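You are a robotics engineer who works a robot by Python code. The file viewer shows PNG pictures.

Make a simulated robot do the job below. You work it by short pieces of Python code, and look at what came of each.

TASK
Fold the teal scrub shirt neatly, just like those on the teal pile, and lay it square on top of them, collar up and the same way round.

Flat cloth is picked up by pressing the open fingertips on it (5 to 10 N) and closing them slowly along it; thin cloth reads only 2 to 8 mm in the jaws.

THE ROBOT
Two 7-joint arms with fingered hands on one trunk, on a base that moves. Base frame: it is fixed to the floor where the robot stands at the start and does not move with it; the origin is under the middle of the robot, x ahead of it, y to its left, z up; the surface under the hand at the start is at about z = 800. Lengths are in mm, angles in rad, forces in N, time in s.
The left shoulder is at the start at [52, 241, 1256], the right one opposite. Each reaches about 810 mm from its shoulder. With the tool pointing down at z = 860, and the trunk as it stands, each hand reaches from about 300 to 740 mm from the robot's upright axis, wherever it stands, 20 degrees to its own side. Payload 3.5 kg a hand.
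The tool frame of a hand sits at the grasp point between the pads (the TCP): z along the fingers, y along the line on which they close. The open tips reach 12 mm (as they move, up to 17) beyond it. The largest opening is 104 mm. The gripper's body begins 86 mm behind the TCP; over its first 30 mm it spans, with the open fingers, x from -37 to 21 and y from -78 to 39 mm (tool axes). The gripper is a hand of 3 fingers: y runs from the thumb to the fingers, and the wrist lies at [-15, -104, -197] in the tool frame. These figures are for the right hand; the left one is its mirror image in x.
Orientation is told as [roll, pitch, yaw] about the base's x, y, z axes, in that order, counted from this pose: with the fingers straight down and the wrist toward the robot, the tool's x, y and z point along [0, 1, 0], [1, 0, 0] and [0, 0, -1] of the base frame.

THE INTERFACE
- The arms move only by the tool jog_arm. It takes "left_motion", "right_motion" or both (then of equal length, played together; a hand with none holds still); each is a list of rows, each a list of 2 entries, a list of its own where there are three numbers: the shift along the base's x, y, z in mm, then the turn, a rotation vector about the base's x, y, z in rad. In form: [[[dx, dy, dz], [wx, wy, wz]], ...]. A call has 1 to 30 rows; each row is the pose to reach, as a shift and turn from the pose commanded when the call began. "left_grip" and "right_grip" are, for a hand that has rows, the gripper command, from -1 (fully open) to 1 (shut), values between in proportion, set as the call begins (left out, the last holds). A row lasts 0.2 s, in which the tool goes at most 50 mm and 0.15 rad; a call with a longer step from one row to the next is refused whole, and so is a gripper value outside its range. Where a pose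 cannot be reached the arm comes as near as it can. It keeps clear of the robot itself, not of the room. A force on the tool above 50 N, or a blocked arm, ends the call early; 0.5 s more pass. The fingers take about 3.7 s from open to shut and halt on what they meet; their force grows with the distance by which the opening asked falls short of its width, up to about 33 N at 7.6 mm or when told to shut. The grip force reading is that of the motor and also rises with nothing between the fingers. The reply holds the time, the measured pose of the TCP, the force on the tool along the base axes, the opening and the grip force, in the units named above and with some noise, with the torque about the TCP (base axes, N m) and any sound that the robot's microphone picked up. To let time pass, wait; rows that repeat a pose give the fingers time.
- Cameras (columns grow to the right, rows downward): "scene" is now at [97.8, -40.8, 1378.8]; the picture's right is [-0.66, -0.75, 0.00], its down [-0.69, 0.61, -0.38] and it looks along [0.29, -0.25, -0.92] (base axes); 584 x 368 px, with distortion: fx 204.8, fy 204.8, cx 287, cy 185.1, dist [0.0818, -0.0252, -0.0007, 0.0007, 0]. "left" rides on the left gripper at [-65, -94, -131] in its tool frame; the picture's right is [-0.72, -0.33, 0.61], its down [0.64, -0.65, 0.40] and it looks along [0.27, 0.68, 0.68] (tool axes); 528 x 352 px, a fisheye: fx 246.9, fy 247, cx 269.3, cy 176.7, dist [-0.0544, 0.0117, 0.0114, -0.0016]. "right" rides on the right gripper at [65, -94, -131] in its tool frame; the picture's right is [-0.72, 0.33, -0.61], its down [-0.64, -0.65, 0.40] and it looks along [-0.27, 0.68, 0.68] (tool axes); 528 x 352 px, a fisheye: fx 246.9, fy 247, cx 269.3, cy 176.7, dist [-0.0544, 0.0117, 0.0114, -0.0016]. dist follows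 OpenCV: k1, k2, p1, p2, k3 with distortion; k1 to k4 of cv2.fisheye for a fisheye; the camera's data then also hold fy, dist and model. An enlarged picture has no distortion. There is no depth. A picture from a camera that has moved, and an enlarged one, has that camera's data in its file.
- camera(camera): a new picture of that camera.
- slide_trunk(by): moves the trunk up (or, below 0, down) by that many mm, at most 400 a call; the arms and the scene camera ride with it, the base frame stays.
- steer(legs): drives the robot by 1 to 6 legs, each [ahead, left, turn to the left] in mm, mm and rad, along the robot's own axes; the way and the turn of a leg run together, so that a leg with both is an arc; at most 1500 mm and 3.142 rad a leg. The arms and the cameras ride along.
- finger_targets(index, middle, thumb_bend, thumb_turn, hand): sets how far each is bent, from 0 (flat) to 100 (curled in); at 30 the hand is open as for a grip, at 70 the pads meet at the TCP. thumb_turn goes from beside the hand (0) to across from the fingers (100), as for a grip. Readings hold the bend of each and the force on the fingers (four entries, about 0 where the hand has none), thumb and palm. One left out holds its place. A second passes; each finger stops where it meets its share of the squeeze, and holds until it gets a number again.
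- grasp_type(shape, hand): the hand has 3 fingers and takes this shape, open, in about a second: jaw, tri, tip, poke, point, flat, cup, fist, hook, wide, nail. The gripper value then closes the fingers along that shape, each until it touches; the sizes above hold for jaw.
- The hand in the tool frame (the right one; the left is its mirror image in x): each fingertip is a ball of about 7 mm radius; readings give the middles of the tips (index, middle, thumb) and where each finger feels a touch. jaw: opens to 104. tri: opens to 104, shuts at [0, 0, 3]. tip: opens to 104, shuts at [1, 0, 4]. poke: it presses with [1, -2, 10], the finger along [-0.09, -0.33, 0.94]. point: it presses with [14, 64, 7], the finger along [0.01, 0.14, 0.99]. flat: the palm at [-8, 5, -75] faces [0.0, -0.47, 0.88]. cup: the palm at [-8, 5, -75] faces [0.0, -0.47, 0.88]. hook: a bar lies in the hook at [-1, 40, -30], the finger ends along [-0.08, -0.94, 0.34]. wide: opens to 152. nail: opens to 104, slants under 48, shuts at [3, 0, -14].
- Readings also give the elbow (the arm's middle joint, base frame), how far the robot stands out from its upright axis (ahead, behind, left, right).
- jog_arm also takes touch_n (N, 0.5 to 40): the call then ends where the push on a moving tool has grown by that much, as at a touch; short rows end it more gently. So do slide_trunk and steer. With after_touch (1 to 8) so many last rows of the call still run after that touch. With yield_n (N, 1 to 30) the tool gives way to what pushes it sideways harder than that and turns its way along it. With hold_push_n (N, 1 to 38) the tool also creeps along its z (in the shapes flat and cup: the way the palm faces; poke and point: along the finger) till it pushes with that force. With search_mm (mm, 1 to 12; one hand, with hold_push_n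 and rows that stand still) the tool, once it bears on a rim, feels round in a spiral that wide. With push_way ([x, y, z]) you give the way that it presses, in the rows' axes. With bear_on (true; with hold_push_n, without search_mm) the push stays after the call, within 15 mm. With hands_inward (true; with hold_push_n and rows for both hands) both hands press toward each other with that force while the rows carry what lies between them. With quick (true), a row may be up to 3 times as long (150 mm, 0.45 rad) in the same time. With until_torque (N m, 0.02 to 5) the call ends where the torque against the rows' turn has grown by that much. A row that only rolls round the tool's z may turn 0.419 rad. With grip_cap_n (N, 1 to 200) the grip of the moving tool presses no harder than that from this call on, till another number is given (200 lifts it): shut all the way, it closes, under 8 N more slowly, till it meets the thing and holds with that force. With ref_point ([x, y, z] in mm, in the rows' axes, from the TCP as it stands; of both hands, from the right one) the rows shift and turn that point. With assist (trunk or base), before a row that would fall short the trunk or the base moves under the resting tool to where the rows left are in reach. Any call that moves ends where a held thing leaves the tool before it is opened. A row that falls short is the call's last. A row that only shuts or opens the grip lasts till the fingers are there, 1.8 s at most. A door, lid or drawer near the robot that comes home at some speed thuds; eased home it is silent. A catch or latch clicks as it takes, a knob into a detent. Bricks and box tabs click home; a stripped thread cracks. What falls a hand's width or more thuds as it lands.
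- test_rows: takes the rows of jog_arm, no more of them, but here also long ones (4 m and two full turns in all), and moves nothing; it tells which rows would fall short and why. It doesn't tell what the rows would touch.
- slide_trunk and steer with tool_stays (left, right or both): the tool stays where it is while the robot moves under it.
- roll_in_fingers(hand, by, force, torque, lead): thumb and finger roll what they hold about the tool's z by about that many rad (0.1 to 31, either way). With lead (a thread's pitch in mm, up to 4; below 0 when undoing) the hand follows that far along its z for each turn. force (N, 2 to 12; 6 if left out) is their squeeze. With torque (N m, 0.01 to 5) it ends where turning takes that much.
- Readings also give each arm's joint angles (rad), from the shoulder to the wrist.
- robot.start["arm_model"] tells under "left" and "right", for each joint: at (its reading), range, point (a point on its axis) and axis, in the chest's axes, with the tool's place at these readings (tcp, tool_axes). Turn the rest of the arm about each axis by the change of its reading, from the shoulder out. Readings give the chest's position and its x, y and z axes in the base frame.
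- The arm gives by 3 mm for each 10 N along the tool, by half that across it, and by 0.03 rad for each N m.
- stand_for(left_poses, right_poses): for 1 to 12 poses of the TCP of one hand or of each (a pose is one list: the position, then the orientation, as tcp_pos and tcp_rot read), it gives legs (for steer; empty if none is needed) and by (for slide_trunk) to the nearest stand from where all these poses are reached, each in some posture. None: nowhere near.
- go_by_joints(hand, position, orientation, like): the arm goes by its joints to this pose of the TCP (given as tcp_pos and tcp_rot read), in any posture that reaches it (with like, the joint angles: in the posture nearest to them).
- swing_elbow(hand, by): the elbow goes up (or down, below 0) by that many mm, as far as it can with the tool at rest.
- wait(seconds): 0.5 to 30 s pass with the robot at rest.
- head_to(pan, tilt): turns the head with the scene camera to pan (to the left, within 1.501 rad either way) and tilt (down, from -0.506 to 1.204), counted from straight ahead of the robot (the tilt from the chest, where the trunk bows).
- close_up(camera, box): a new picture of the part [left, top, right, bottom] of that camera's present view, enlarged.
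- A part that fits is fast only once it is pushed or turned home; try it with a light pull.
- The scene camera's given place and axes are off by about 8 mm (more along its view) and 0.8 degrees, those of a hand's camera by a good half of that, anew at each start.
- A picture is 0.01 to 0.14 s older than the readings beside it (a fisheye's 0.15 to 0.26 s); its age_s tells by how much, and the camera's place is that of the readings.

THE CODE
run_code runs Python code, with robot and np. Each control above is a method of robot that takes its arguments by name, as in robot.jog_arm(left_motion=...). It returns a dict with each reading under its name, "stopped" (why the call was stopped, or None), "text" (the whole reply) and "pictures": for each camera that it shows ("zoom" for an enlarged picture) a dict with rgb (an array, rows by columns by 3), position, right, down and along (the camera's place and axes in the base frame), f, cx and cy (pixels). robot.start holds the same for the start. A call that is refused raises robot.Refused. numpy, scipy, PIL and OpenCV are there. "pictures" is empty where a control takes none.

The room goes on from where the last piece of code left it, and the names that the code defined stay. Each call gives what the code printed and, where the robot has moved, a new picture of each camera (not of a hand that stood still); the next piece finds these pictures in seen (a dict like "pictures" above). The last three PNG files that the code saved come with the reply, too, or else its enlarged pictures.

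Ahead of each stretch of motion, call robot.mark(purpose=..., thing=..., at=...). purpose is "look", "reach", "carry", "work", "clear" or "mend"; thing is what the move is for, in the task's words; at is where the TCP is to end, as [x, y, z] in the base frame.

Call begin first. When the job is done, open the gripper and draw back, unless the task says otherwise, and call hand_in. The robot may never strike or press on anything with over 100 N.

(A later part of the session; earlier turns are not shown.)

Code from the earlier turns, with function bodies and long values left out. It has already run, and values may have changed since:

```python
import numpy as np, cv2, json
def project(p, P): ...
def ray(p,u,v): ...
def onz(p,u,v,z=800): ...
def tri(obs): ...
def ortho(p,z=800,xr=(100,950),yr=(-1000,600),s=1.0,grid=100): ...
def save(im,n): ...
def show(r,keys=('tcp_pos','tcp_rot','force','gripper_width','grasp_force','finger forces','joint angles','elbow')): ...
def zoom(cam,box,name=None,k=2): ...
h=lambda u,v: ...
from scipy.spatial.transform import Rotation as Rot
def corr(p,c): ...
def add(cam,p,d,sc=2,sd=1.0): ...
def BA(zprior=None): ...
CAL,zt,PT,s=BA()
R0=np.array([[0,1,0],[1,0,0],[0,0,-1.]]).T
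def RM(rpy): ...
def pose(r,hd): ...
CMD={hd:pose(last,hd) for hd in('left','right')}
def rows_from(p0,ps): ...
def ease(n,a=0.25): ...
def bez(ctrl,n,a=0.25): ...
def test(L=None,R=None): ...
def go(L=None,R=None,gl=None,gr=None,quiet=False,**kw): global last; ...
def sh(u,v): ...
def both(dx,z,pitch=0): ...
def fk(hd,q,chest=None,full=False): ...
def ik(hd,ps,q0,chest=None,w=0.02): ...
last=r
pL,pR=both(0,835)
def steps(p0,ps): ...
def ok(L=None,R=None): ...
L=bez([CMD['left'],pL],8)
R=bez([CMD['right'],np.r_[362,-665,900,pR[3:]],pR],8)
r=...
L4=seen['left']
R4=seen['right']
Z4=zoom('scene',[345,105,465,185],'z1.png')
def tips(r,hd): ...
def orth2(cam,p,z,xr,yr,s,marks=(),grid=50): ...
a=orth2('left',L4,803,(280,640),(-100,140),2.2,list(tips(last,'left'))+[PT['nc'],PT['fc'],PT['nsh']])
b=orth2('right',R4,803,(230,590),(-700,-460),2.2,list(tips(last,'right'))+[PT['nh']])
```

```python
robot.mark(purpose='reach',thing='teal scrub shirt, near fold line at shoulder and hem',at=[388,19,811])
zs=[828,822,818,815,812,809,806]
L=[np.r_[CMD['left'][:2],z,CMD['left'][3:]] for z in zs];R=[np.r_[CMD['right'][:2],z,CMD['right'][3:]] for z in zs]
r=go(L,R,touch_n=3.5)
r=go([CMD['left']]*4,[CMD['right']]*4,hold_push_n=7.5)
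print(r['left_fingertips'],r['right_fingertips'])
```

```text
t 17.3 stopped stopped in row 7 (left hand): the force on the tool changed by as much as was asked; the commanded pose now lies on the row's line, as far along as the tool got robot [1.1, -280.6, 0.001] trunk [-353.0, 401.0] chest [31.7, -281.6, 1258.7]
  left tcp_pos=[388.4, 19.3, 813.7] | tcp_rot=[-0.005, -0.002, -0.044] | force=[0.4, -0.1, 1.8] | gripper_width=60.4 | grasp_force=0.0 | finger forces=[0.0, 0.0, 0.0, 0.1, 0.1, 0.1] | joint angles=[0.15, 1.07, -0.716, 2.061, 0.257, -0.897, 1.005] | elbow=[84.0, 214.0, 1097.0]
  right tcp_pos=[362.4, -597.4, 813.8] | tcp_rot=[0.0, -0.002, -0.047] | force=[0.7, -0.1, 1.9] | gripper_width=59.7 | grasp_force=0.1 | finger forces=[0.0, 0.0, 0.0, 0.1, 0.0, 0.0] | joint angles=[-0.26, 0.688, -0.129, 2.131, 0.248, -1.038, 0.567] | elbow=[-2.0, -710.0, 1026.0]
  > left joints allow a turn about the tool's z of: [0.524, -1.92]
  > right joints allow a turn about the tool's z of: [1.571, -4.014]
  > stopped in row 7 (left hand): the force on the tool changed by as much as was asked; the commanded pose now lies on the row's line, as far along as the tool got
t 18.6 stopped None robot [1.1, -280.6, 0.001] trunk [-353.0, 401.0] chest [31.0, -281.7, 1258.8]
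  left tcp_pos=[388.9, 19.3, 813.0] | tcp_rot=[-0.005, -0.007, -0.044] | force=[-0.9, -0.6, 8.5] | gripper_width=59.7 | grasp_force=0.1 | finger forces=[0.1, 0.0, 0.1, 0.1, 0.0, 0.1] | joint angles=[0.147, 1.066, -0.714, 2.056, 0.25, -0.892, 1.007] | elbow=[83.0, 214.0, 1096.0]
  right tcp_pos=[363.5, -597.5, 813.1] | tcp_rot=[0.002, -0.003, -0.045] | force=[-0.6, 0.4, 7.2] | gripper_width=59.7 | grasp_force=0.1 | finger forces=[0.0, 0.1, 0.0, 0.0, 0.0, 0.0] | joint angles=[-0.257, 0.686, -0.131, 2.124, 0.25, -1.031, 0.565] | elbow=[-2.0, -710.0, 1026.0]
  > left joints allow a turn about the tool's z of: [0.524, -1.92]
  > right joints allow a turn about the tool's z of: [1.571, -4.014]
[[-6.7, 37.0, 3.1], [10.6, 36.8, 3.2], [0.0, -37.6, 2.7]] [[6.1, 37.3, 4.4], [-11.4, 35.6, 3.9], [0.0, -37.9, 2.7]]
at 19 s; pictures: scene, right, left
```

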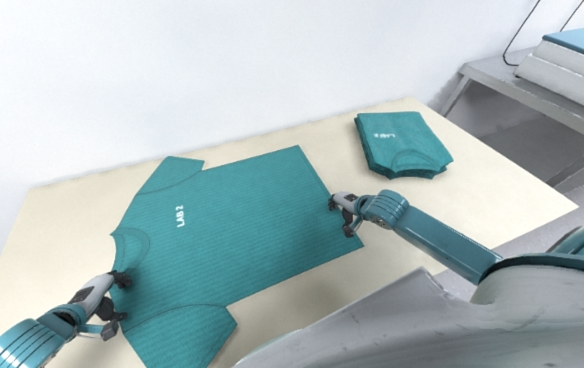

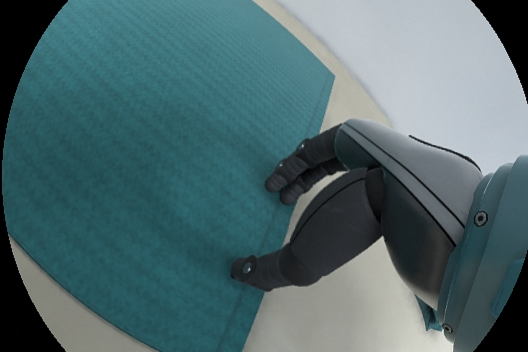

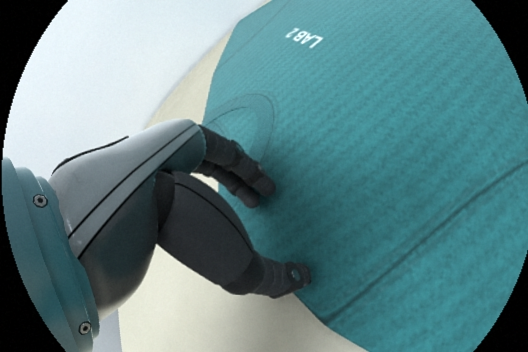

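```python
print(r['left_ft_torque'],r['right_ft_torque'])
robot.mark(purpose='work',thing='teal scrub shirt, pinch up the near fold line',at=[388,19,813])
r=go([CMD['left']]*13,[CMD['right']]*13,gl=1,gr=1,hold_push_n=7.5)
print(r['left_fingertips'],r['right_fingertips'])
zoom('left',[200,130,380,330],'z1.png');zoom('right',[160,130,340,330],'z2.png');
```

```text
[0.08, -0.2, 0.03] [-0.11, -0.09, -0.03]
t 24.0 stopped None robot [1.1, -280.6, 0.001] trunk [-353.0, 401.0] chest [31.3, -281.6, 1258.7]
  left tcp_pos=[388.5, 18.5, 813.7] | tcp_rot=[-0.005, 0.0, -0.037] | force=[0.6, -0.5, 7.3] | gripper_width=0.0 | grasp_force=32.9 | finger forces=[0.1, 0.0, 0.0, 0.0, 0.1, 0.0] | joint angles=[0.15, 1.063, -0.714, 2.061, 0.255, -0.908, 1.007] | elbow=[84.0, 213.0, 1095.0]
  right tcp_pos=[362.7, -596.6, 813.6] | tcp_rot=[0.005, 0.002, -0.047] | force=[-0.6, 1.7, 7.8] | gripper_width=0.0 | grasp_force=32.9 | finger forces=[0.0, 0.1, 0.0, 0.0, 0.1, 0.1] | joint angles=[-0.257, 0.688, -0.131, 2.126, 0.258, -1.038, 0.565] | elbow=[-1.0, -711.0, 1026.0]
  > left joints allow a turn about the tool's z of: [0.524, -1.92]
  > right joints allow a turn about the tool's z of: [1.571, -4.014]
[[-5.5, 2.5, 3.4], [11.7, 1.5, 3.0], [0.2, -14.0, 4.5]] [[6.9, 1.4, 4.2], [-11.9, 1.9, 4.3], [0.6, -11.8, 3.2]]
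at 24 s; pictures: scene, right, left, z1.png, z2.png
```

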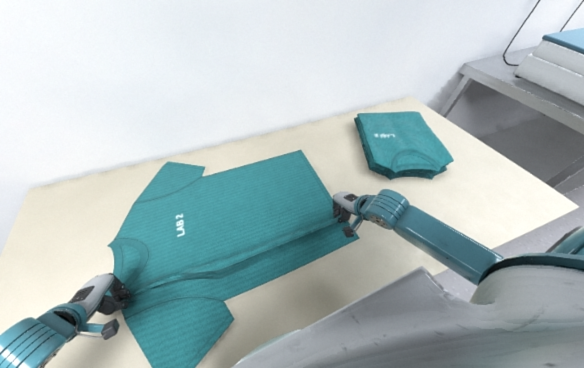

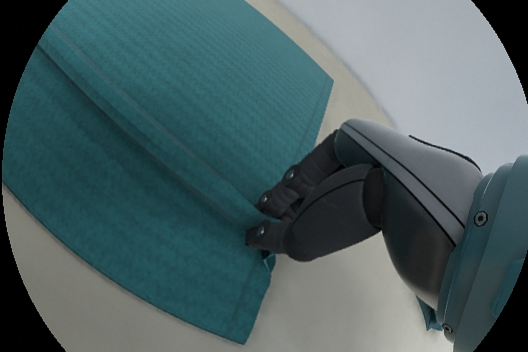

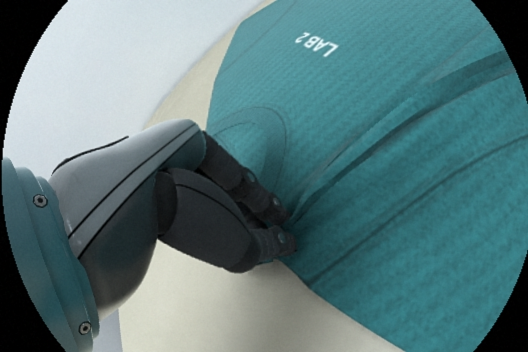

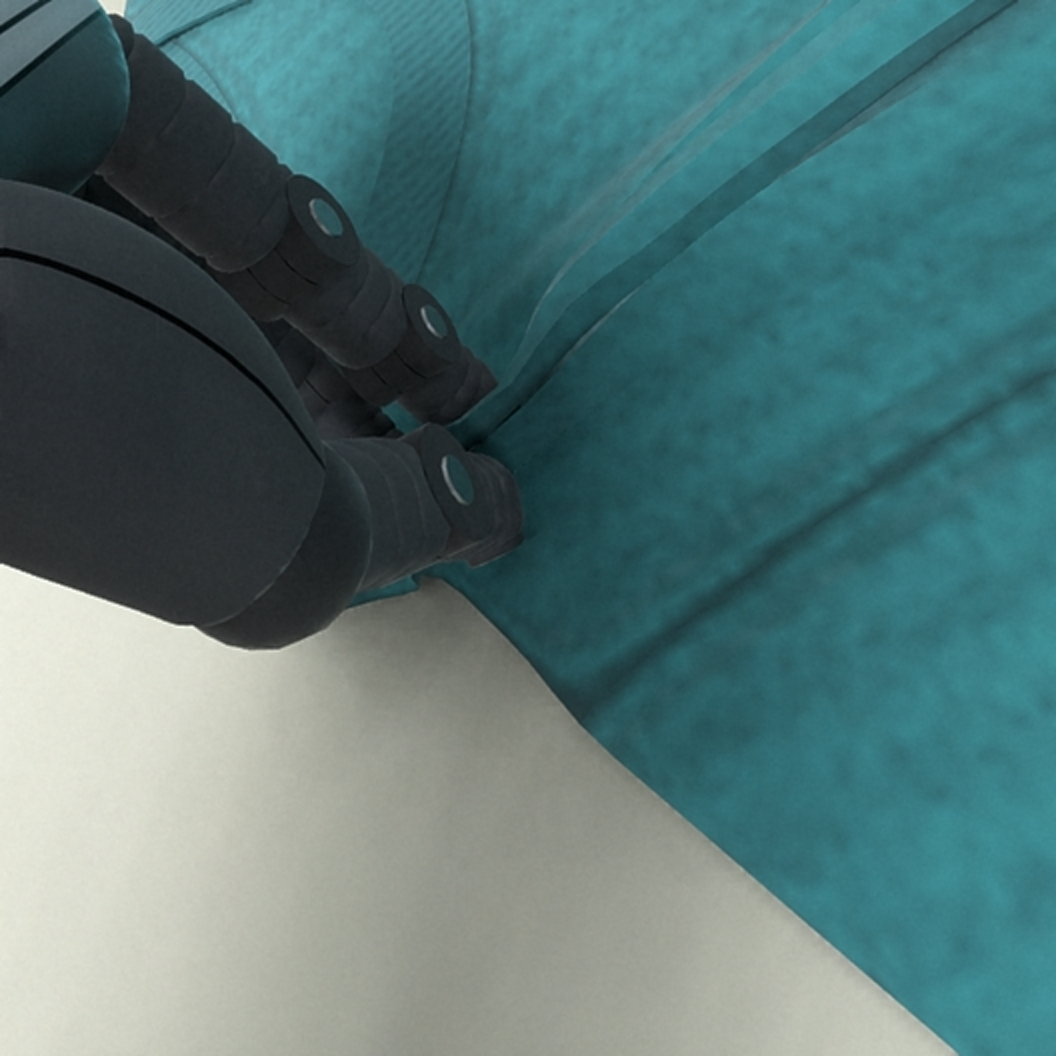

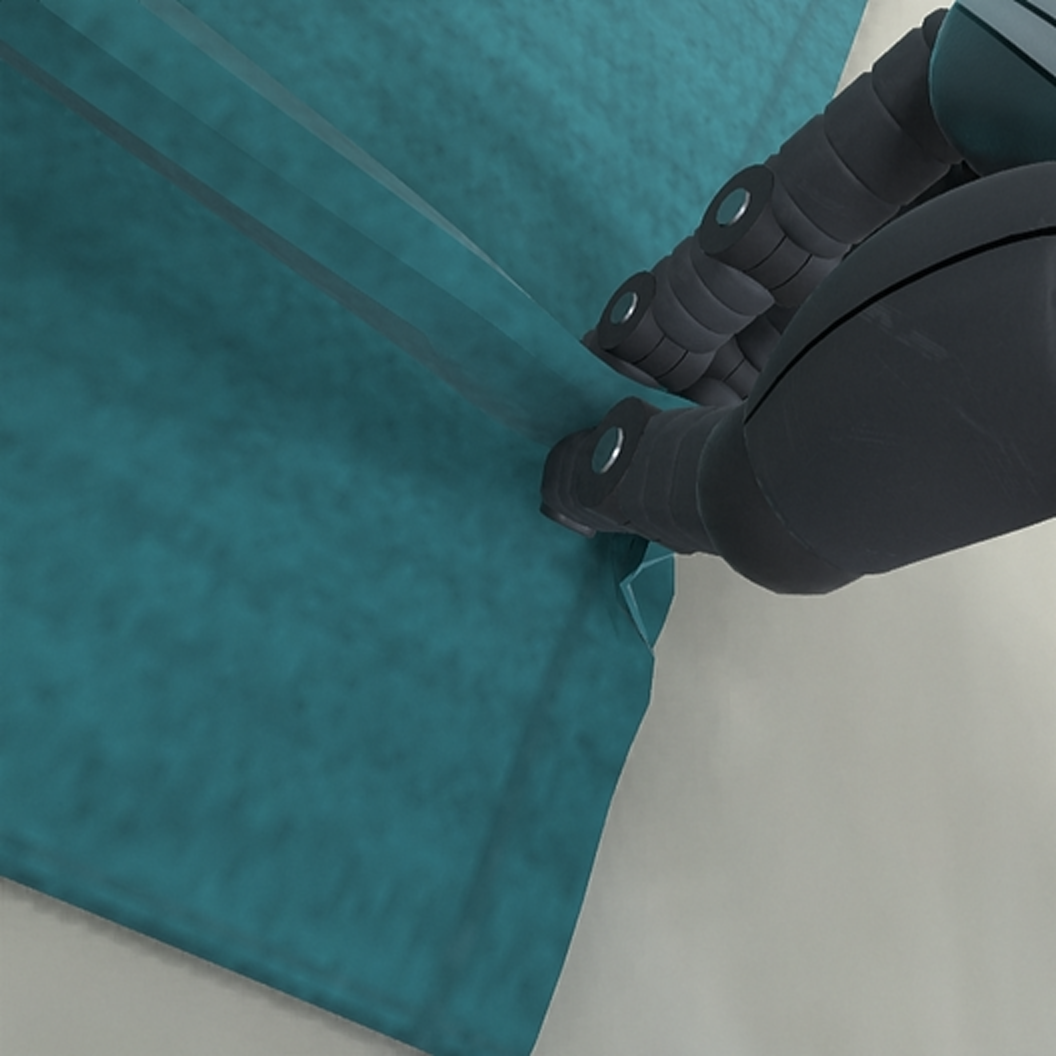

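```python
S5=seen['scene']
save(orth2('scene',S5,803,(100,950),(-750,200),1.0,[],100),'o1.png')
robot.mark(purpose='work',thing='teal scrub shirt, lift by the near fold line so the near side hangs behind',at=[490,15,1330])
a,b=both(25,960,-0.05)
L=bez([CMD['left'],np.r_[CMD['left'][:2],880,CMD['left'][3:]],a],9,0.4);R=bez([CMD['right'],np.r_[CMD['right'][:2],880,CMD['right'][3:]],b],9,0.4)
print(steps(CMD['left'],L))
if ok(L,R): r=go(L,R)
```

```text
(23.3, 0.01)
TEST ['every row is in reach']
t 26.3 stopped None robot [1.1, -280.6, 0.001] trunk [-353.0, 401.0] chest [32.1, -281.6, 1258.7]
  left tcp_pos=[412.3, 18.7, 956.2] | tcp_rot=[0.007, -0.044, -0.044] | force=[0.0, -1.2, -0.5] | gripper_width=0.0 | grasp_force=32.9 | finger forces=[0.0, 0.0, 0.0, 0.1, 0.0, 0.1] | joint angles=[0.351, 1.232, -0.56, 2.334, 0.59, -1.168, 0.958] | elbow=[105.0, 238.0, 1153.0]
  right tcp_pos=[387.0, -598.9, 957.5] | tcp_rot=[0.002, -0.049, -0.044] | force=[0.4, 1.8, 0.3] | gripper_width=0.0 | grasp_force=32.8 | finger forces=[0.0, 0.1, 0.0, 0.0, 0.0, 0.0] | joint angles=[-0.068, 0.838, 0.023, 2.416, 0.517, -1.422, 0.623] | elbow=[48.0, -747.0, 1053.0]
  > left joints allow a turn about the tool's z of: [4.014, -0.873]
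  > right joints allow a turn about the tool's z of: [0.698, -4.014]
at 27 s; pictures: scene, right, left, o1.png
```

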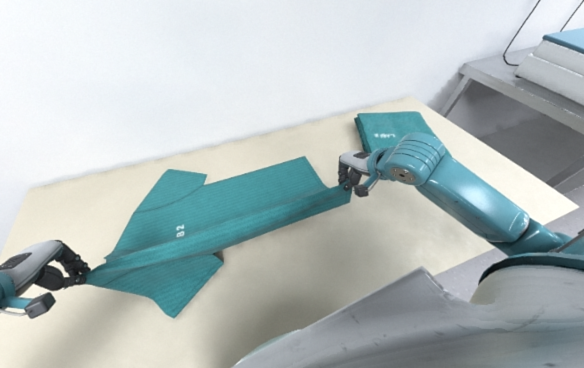

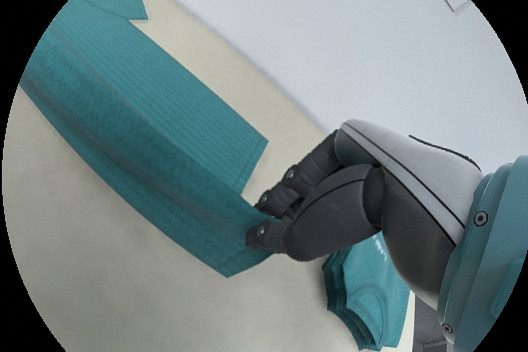

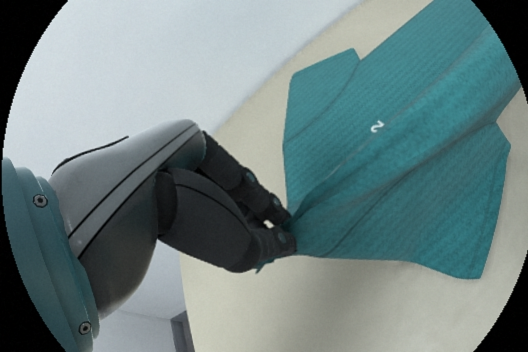

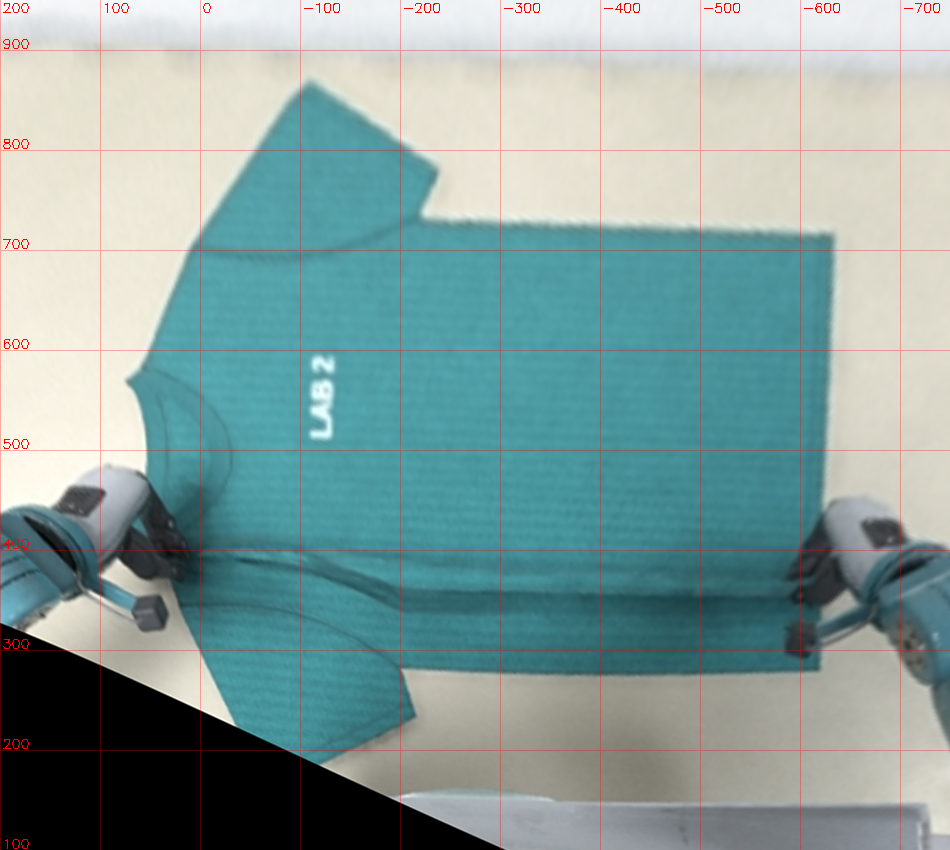

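```python
S6=seen['scene'];L6=seen['left'];R6=seen['right']
zoom('scene',[70,140,370,330],'z1.png');zoom('left',[250,60,520,300],'z2.png');zoom('right',[20,40,300,300],'z3.png');
```

```text
at 27 s; pictures: z1.png, z2.png, z3.png
```

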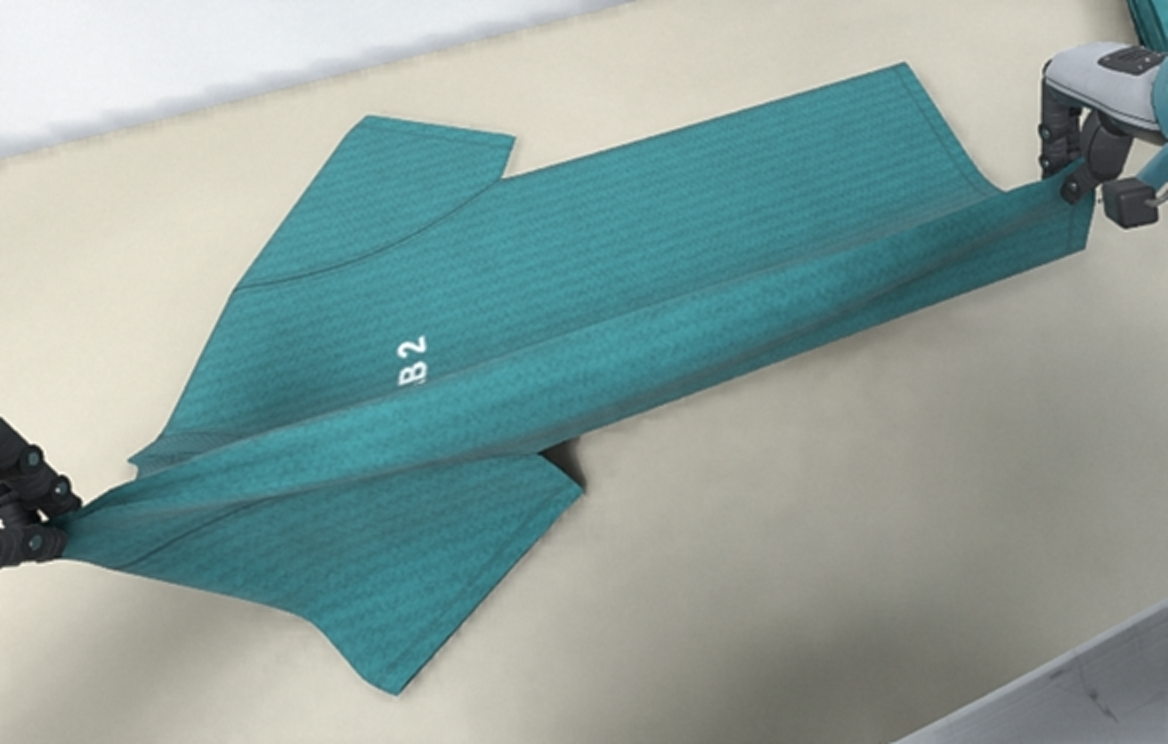

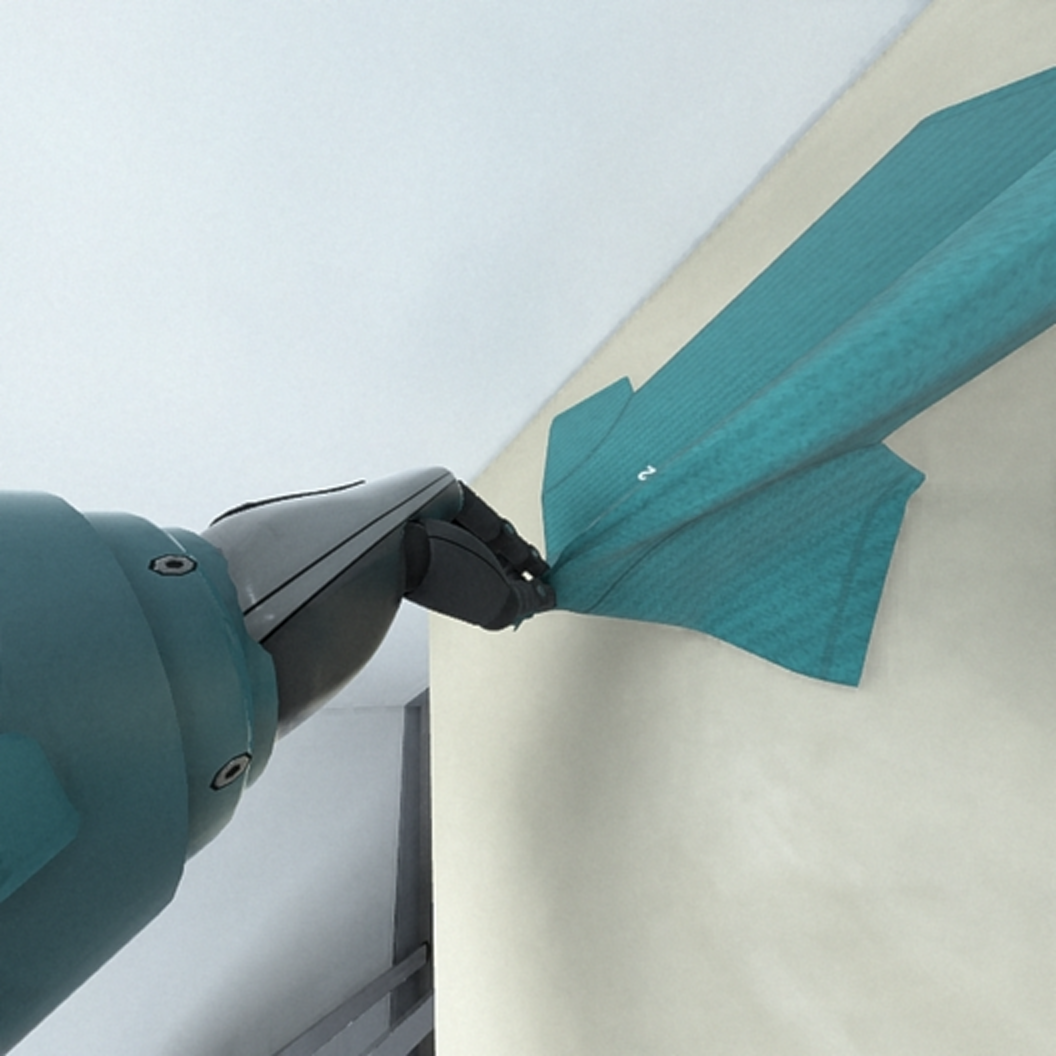

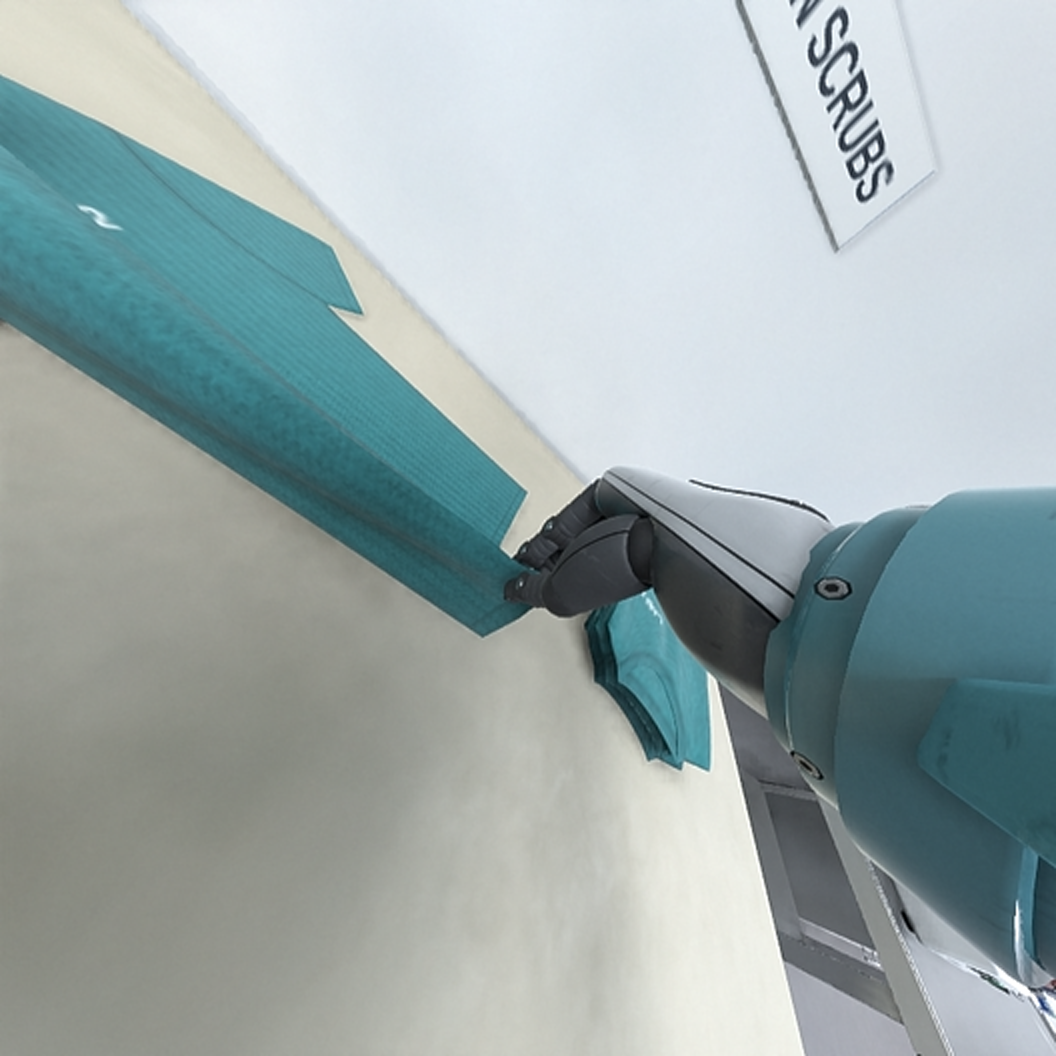

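```python
a1,b1=both(75,1080,-0.05);a2,b2=both(60,1220,-0.1);a,b=both(45,1330,-0.25)
L=bez([CMD['left'],a1,a2,a],16,0.3);R=bez([CMD['right'],b1,b2,b],16,0.3)
print(steps(CMD['left'],L))
if ok(L,R): r=go(L,R)
```

```text
(30.1, 0.026)
TEST ['every row is in reach']
t 30.5 stopped None robot [1.1, -280.6, 0.001] trunk [-353.0, 401.0] chest [32.0, -281.6, 1258.9]
  left tcp_pos=[432.5, 17.9, 1326.2] | tcp_rot=[0.002, -0.25, -0.045] | force=[-0.2, -1.4, -1.3] | gripper_width=0.0 | grasp_force=33.2 | finger forces=[0.0, 0.1, 0.1, 0.1, 0.1, 0.0] | joint angles=[1.735, 1.093, -0.702, 2.1, 1.344, -1.808, 0.794] | elbow=[206.0, 218.0, 1291.0]
  right tcp_pos=[406.8, -599.4, 1327.3] | tcp_rot=[0.002, -0.25, -0.042] | force=[0.1, 1.8, 0.1] | gripper_width=0.0 | grasp_force=33.2 | finger forces=[0.0, 0.0, 0.0, 0.0, 0.1, 0.1] | joint angles=[1.772, 1.166, -0.698, 2.164, 1.384, -1.857, 0.869] | elbow=[184.0, -792.0, 1294.0]
  > left joints allow a turn about the tool's z of: [2.618, -2.618]
  > right joints allow a turn about the tool's z of: [2.443, -2.793]
at 31 s; pictures: scene, right, left
```

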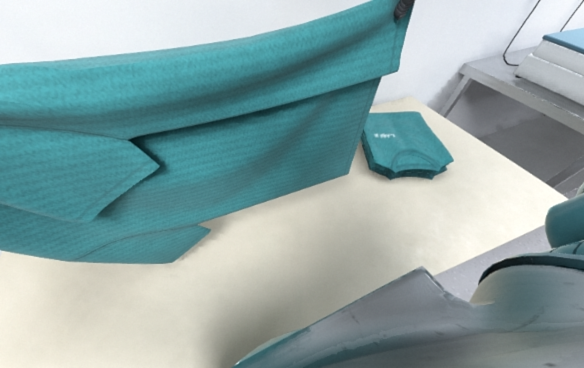

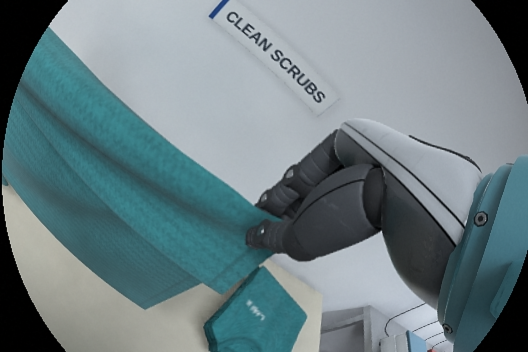

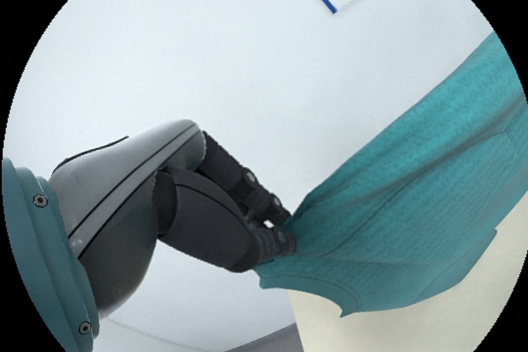

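```python
S7=seen['scene'];L7=seen['left'];R7=seen['right']
Z7=zoom('scene',[0,120,260,300],'z1.png')
Z7b=zoom('scene',[220,0,440,240],'z2.png')
save(cv2.resize(np.hstack([L7['rgb'][:,200:],R7['rgb'][:,:340]]),None,fx=2.2,fy=2.2,interpolation=cv2.INTER_CUBIC),'z3.png')
cs=lambda p:corr(p,CAL['scene']);cl=lambda p:corr(p,CAL['left']);cr=lambda p:corr(p,CAL['right'])
print('far hem',tri([(cs(S7),349,174),(cr(R7),145,309)]))
print('near hem',tri([(cs(S7),396,72),(cr(R7),220,294)]))
for z in (803,820,840,860,900): print(z,onz(cs(S7),172,263,z).round(),onz(cs(S7),211,229,z).round())
```

```text
far hem (array([ 406.58252653, -623.40318981,  967.56541567]), [np.float64(1.80821959469095), np.float64(1.8082195946908288)])
near hem (array([ 383.98806558, -623.98204335, 1243.60439395]), [np.float64(0.6619815373873424), np.float64(0.6619815373871683)])
803 [436. -90. 803.] [ 495. -208.  803.]
820 [427. -96. 820.] [ 485. -211.  820.]
840 [ 416. -104.  840.] [ 473. -215.  840.]
860 [ 406. -111.  860.] [ 460. -218.  860.]
900 [ 385. -126.  900.] [ 436. -225.  900.]
at 31 s; pictures: z1.png, z2.png, z3.png
```

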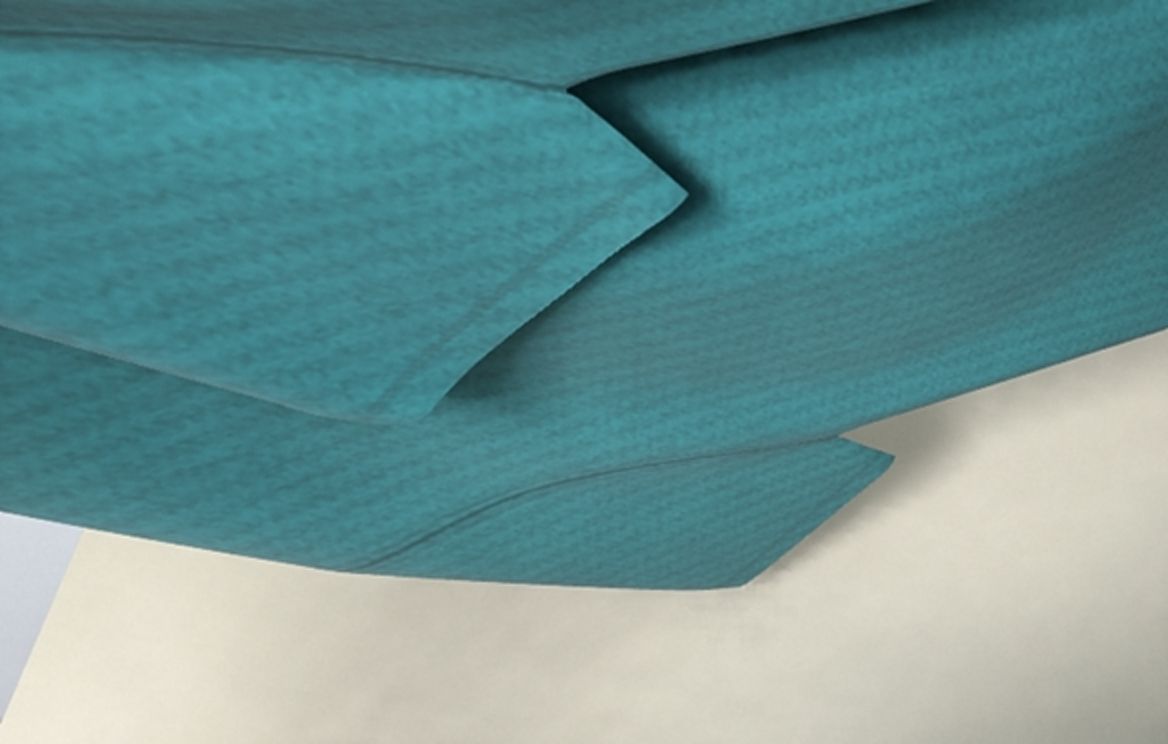

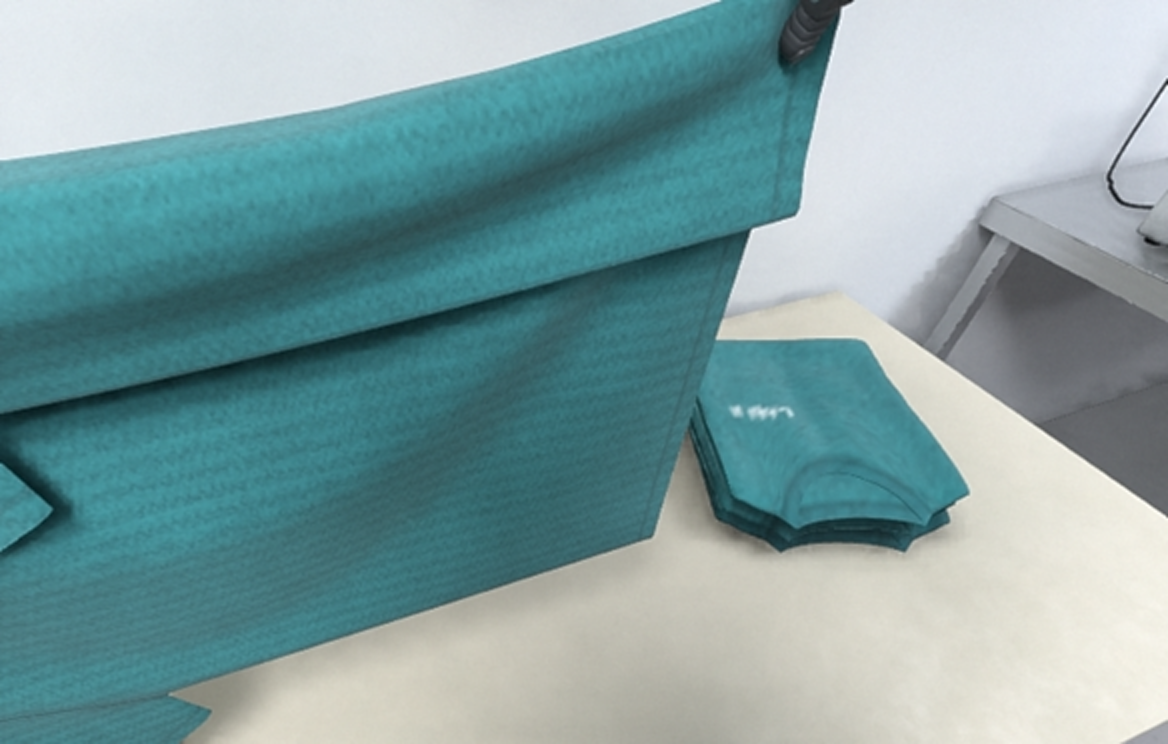

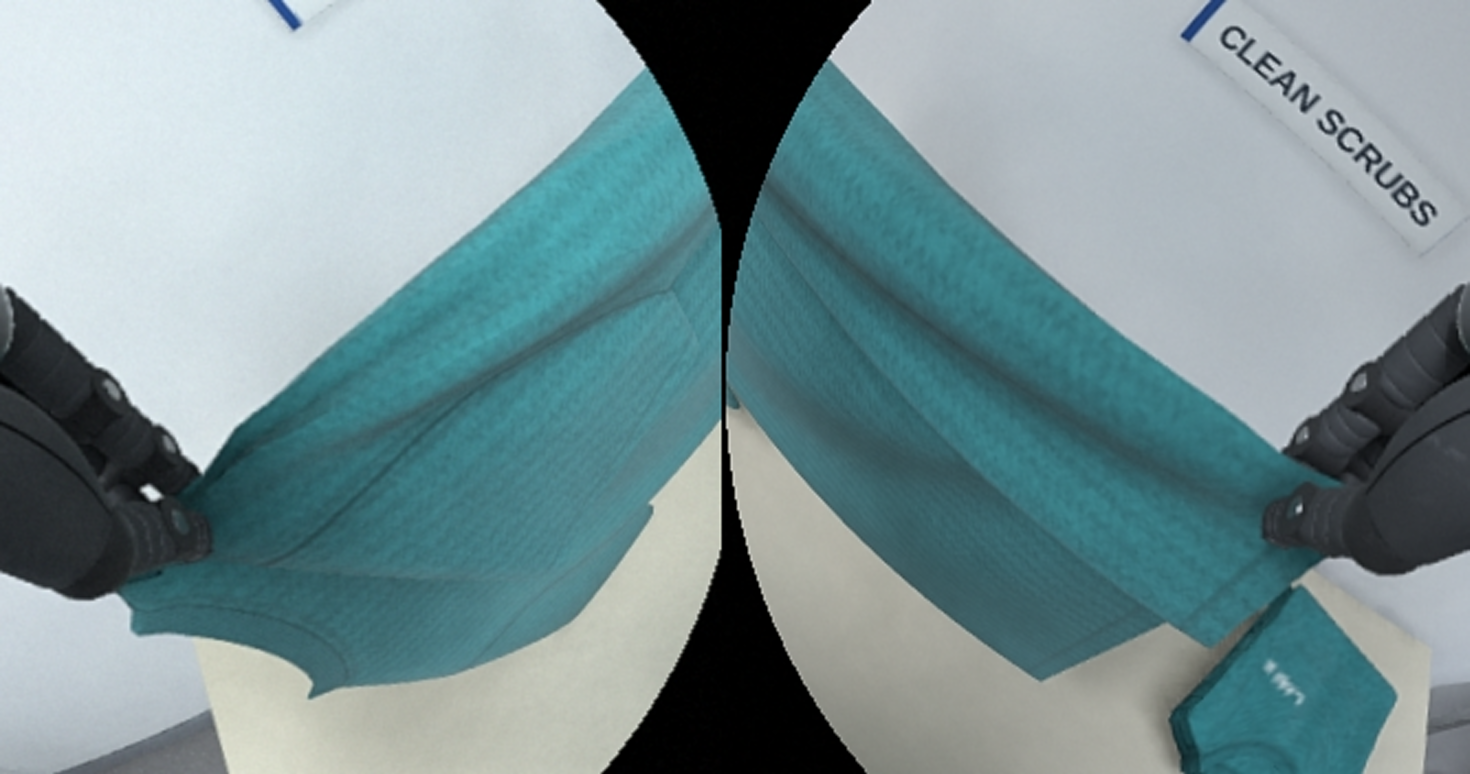

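```python
def sf(Lp,Rp):
    r=robot.stand_for(left_poses=[list(map(float,p)) for p in Lp],right_poses=[list(map(float,p)) for p in Rp]);return r['text']
for xn,rot in((330,0),(400,0),(340,0.25),(400,0.25)):
    c=np.array([xn+138,-290]);e=np.array([np.cos(rot),np.sin(rot)])
    yaw=-np.pi/2+rot
    Lp=[np.r_[c+112*e,z,0,0,yaw] for z in(815,1000)];Rp=[np.r_[c-112*e,z,0,0,yaw] for z in(815,1000)]
    print(xn,rot,sf(Lp,Rp))
a=-0.40;e1=np.array([np.cos(a),np.sin(a)]);e2=np.array([-np.sin(a),np.cos(a)]);cF=np.array([723,-1078])
for pit in(0,-0.3):
    print('place',pit,sf([np.r_[cF-25*e1+112*e2,870,0,pit,a],np.r_[cF-330*e1+112*e2,1200,0,0,a]],[np.r_[cF-25*e1-112*e2,870,0,pit,a],np.r_[cF-330*e1-112*e2,1200,0,0,a]]))
def chest_at(x,y,hdg,dz=0,bow=0.0895):
    Rz=Rot.from_euler('z',hdg).as_matrix();return np.array([x,y,0])+Rz@np.array([31,0,1258.5+dz]),Rz@Rot.from_euler('y',bow).as_matrix()
P,A,pts=fk('left',np.array([0,0,0,0.035,0,0,0]),chest_at(0,0,0),True);print(np.linalg.norm(pts[5]-pts[1]),pts[1],pts[3],pts[5])
```

```text
330 0 legs: [[0.0, 150.0, 0.0], [0.0, 0.0, -0.524]]
by: -100.0
400 0 legs: [[0.0, 150.0, 0.0], [0.0, 0.0, -0.524]]
by: -100.0
340 0.25 legs: [[0.0, 0.0, -0.262]]
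by: -100.0
400 0.25 legs: [[0.0, 150.0, 0.0], [0.0, 0.0, -0.524]]
by: -100.0
place 0 legs: [[0.0, -675.0, 0.0], [0.0, 0.0, -0.262]]
by: -100.0
place -0.3 legs: [[0.0, -750.0, 0.0]]
by: -100.0
580.8976111098793 [  50.91995096  240.5        1256.71238877] [ 52.43908903 240.50169924 953.78939513] [  8.6114176  240.4754791  677.35755622]
at 31 s; pictures: scene
```

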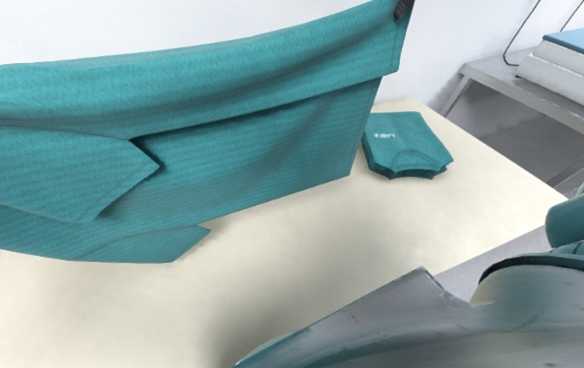

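```python
from scipy.interpolate import CubicSpline
def spl(ctrl,n,a=0.25):
    ctrl=np.array(ctrl,float)
    d=np.r_[0,np.cumsum(np.sqrt(np.linalg.norm(np.diff(ctrl*[1,1,1,200,200,200],axis=0),axis=1))+1e-6)]
    B=CubicSpline(d,ctrl,bc_type='natural')(np.linspace(0,d[-1],500))
    d=np.r_[0,np.cumsum(np.linalg.norm(np.diff(B*[1,1,1,200,200,200],axis=0),axis=1)+1e-9)];d/=d[-1]
    return np.stack([np.interp(ease(n,a),d,B[:,j]) for j in range(6)],1)
def pair(way,n,a=0.25):
    W=[both(*w) for w in way]
    return spl([CMD['left']]+[w[0] for w in W],n,a),spl([CMD['right']]+[w[1] for w in W],n,a)
robot.mark(purpose='work',thing='teal scrub shirt, fold the far side and sleeve under',at=[658,8,1075])
L,R=pair([(0,1328,-0.25),(-12,1315,-0.25),(10,1293,-0.24),(130,1192,-0.2),(270,1075,-0.2)],26,0.2)
print(steps(CMD['left'],L));print(L[:,[0,2]].round().T)
if ok(L,R): r=go(L,R)
```

```text
(19.6, 0.006)
[[ 428.  419.  407.  391.  376.  386.  401.  416.  431.  446.  461.  476.
   491.  506.  521.  535.  550.  565.  580.  595.  610.  625.  638.  647.
   654.  657.]
 [1330. 1331. 1331. 1329. 1318. 1302. 1290. 1278. 1266. 1253. 1240. 1228.
  1215. 1202. 1189. 1177. 1164. 1152. 1139. 1126. 1114. 1102. 1091. 1084.
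  1078. 1075.]]
TEST ['every row is in reach']
t 37.0 stopped None robot [1.1, -280.6, 0.001] trunk [-353.0, 401.0] chest [32.1, -281.6, 1258.7]
  left tcp_pos=[657.1, 9.1, 1070.5] | tcp_rot=[0.005, -0.194, -0.047] | force=[-0.1, -0.8, 0.3] | gripper_width=0.0 | grasp_force=33.3 | finger forces=[0.0, 0.1, 0.0, 0.0, 0.0, 0.1] | joint angles=[1.292, 0.782, -1.028, 1.459, 0.834, -1.084, 0.583] | elbow=[273.0, 154.0, 1187.0]
  right tcp_pos=[631.7, -609.3, 1071.7] | tcp_rot=[-0.002, -0.194, -0.038] | force=[0.1, 1.3, 0.6] | gripper_width=0.0 | grasp_force=33.2 | finger forces=[0.0, 0.0, 0.0, 0.0, 0.0, 0.1] | joint angles=[1.281, 0.913, -1.056, 1.58, 0.829, -1.1, 0.695] | elbow=[246.0, -746.0, 1194.0]
  > left joints allow a turn about the tool's z of: [1.222, -1.745]
  > right joints allow a turn about the tool's z of: [2.094, -1.396]
at 37 s; pictures: scene, right, left
```

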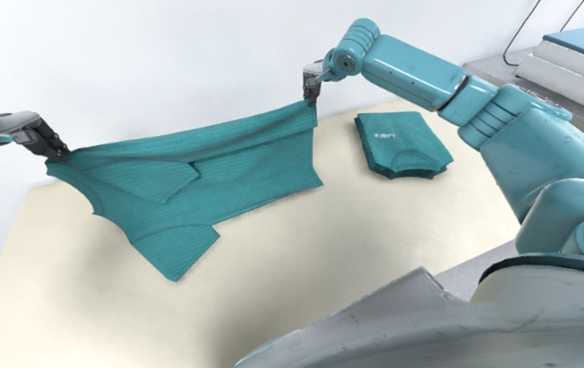

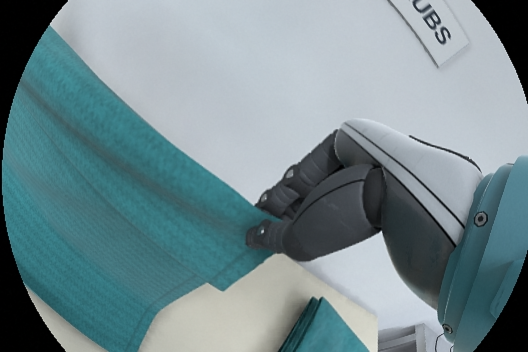

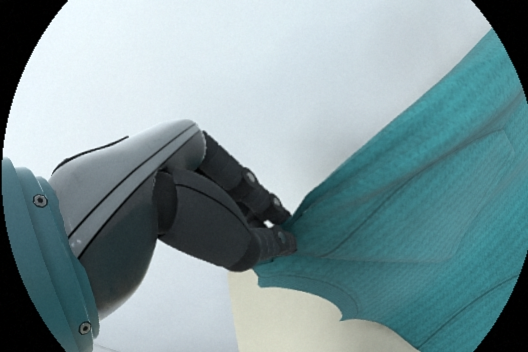

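```python
S8=seen['scene'];L8=seen['left'];R8=seen['right']
Z8=zoom('scene',[30,90,340,295],'z1.png')
save(orth2('scene',Z8,803,(300,750),(-720,150),1.5,[],50),'o1.png')
```

```text
at 38 s; pictures: z1.png, o1.png
```

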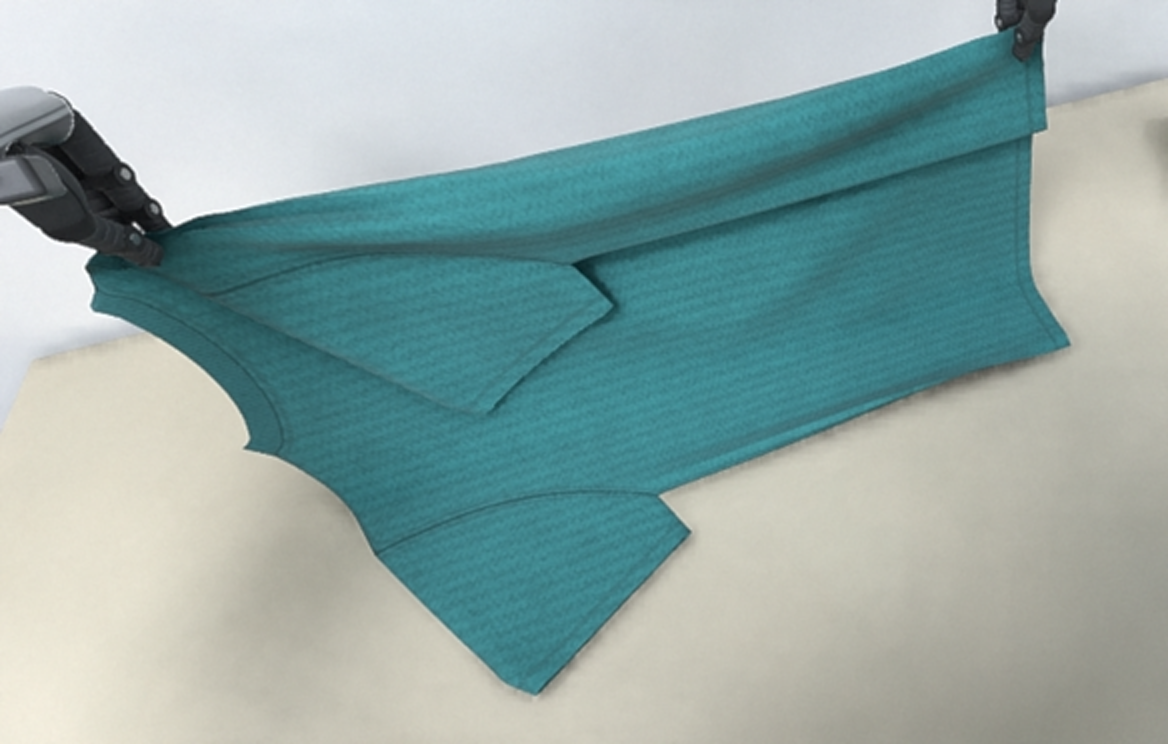

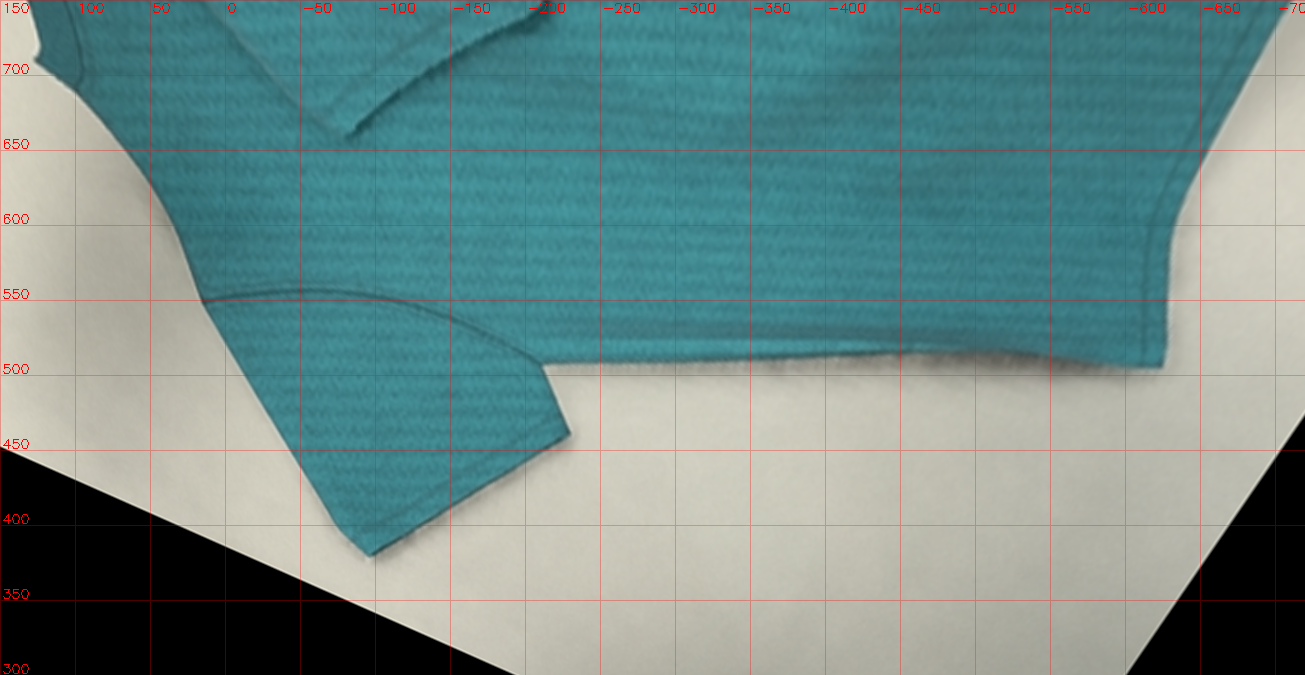

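```python
def P2(x,z,pit,t):
    # t: 0 -> present line of the hands, 1 -> line of the underlayer
    yaw=-0.0415+(0.0415-0.011)*t;half=np.array([-np.sin(yaw),np.cos(yaw)])*308.6
    c=np.array([x,-300+7.5*t]);return np.r_[c+half,z,0,pit,yaw],np.r_[c-half,z,0,pit,yaw]
way=[P2(622,1040,-0.2,0.4),P2(598,1013,-0.22,0.8),P2(532,966,-0.3,1),P2(466,910,-0.4,1),P2(410,857,-0.5,1),P2(366,826,-0.55,1)]
L=spl([CMD['left']]+[w[0] for w in way],26,0.2);R=spl([CMD['right']]+[w[1] for w in way],26,0.2)
print(steps(CMD['left'],L),L[-1],R[-1])
robot.mark(purpose='work',thing='teal scrub shirt, lay the front down over both folded sides',at=[369,16,826])
if ok(L,R): r=go(L,R)
```

```text
(17.4, 0.023) [ 3.69394532e+02  1.60813299e+01  8.26000000e+02  0.00000000e+00
 -5.50000000e-01 -1.10000000e-02] [ 3.62605468e+02 -6.01081330e+02  8.26000000e+02  0.00000000e+00
 -5.50000000e-01 -1.10000000e-02]
TEST ['every row is in reach']
t 43.2 stopped None robot [1.1, -280.6, 0.001] trunk [-353.0, 401.0] chest [31.9, -281.6, 1259.0]
  left tcp_pos=[368.7, 16.5, 822.2] | tcp_rot=[0.004, -0.545, -0.014] | force=[0.8, -1.0, 0.3] | gripper_width=0.0 | grasp_force=33.2 | finger forces=[0.0, 0.0, 0.1, 0.0, 0.0, 0.1] | joint angles=[0.066, 1.141, -1.096, 2.046, -0.99, -0.96, 2.011] | elbow=[62.0, 223.0, 1108.0]
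  right tcp_pos=[362.7, -601.4, 823.3] | tcp_rot=[-0.005, -0.545, -0.012] | force=[0.9, 1.6, 2.0] | gripper_width=0.0 | grasp_force=32.7 | finger forces=[0.0, 0.0, 0.0, 0.0, 0.0, 0.0] | joint angles=[0.155, 1.208, -1.225, 2.04, -1.002, -1.011, 2.107] | elbow=[70.0, -794.0, 1126.0]
  > left joints allow a turn about the tool's z of: [1.047, -2.793]
  > right joints allow a turn about the tool's z of: [2.618, -1.047]
at 43 s; pictures: scene, right, left
```

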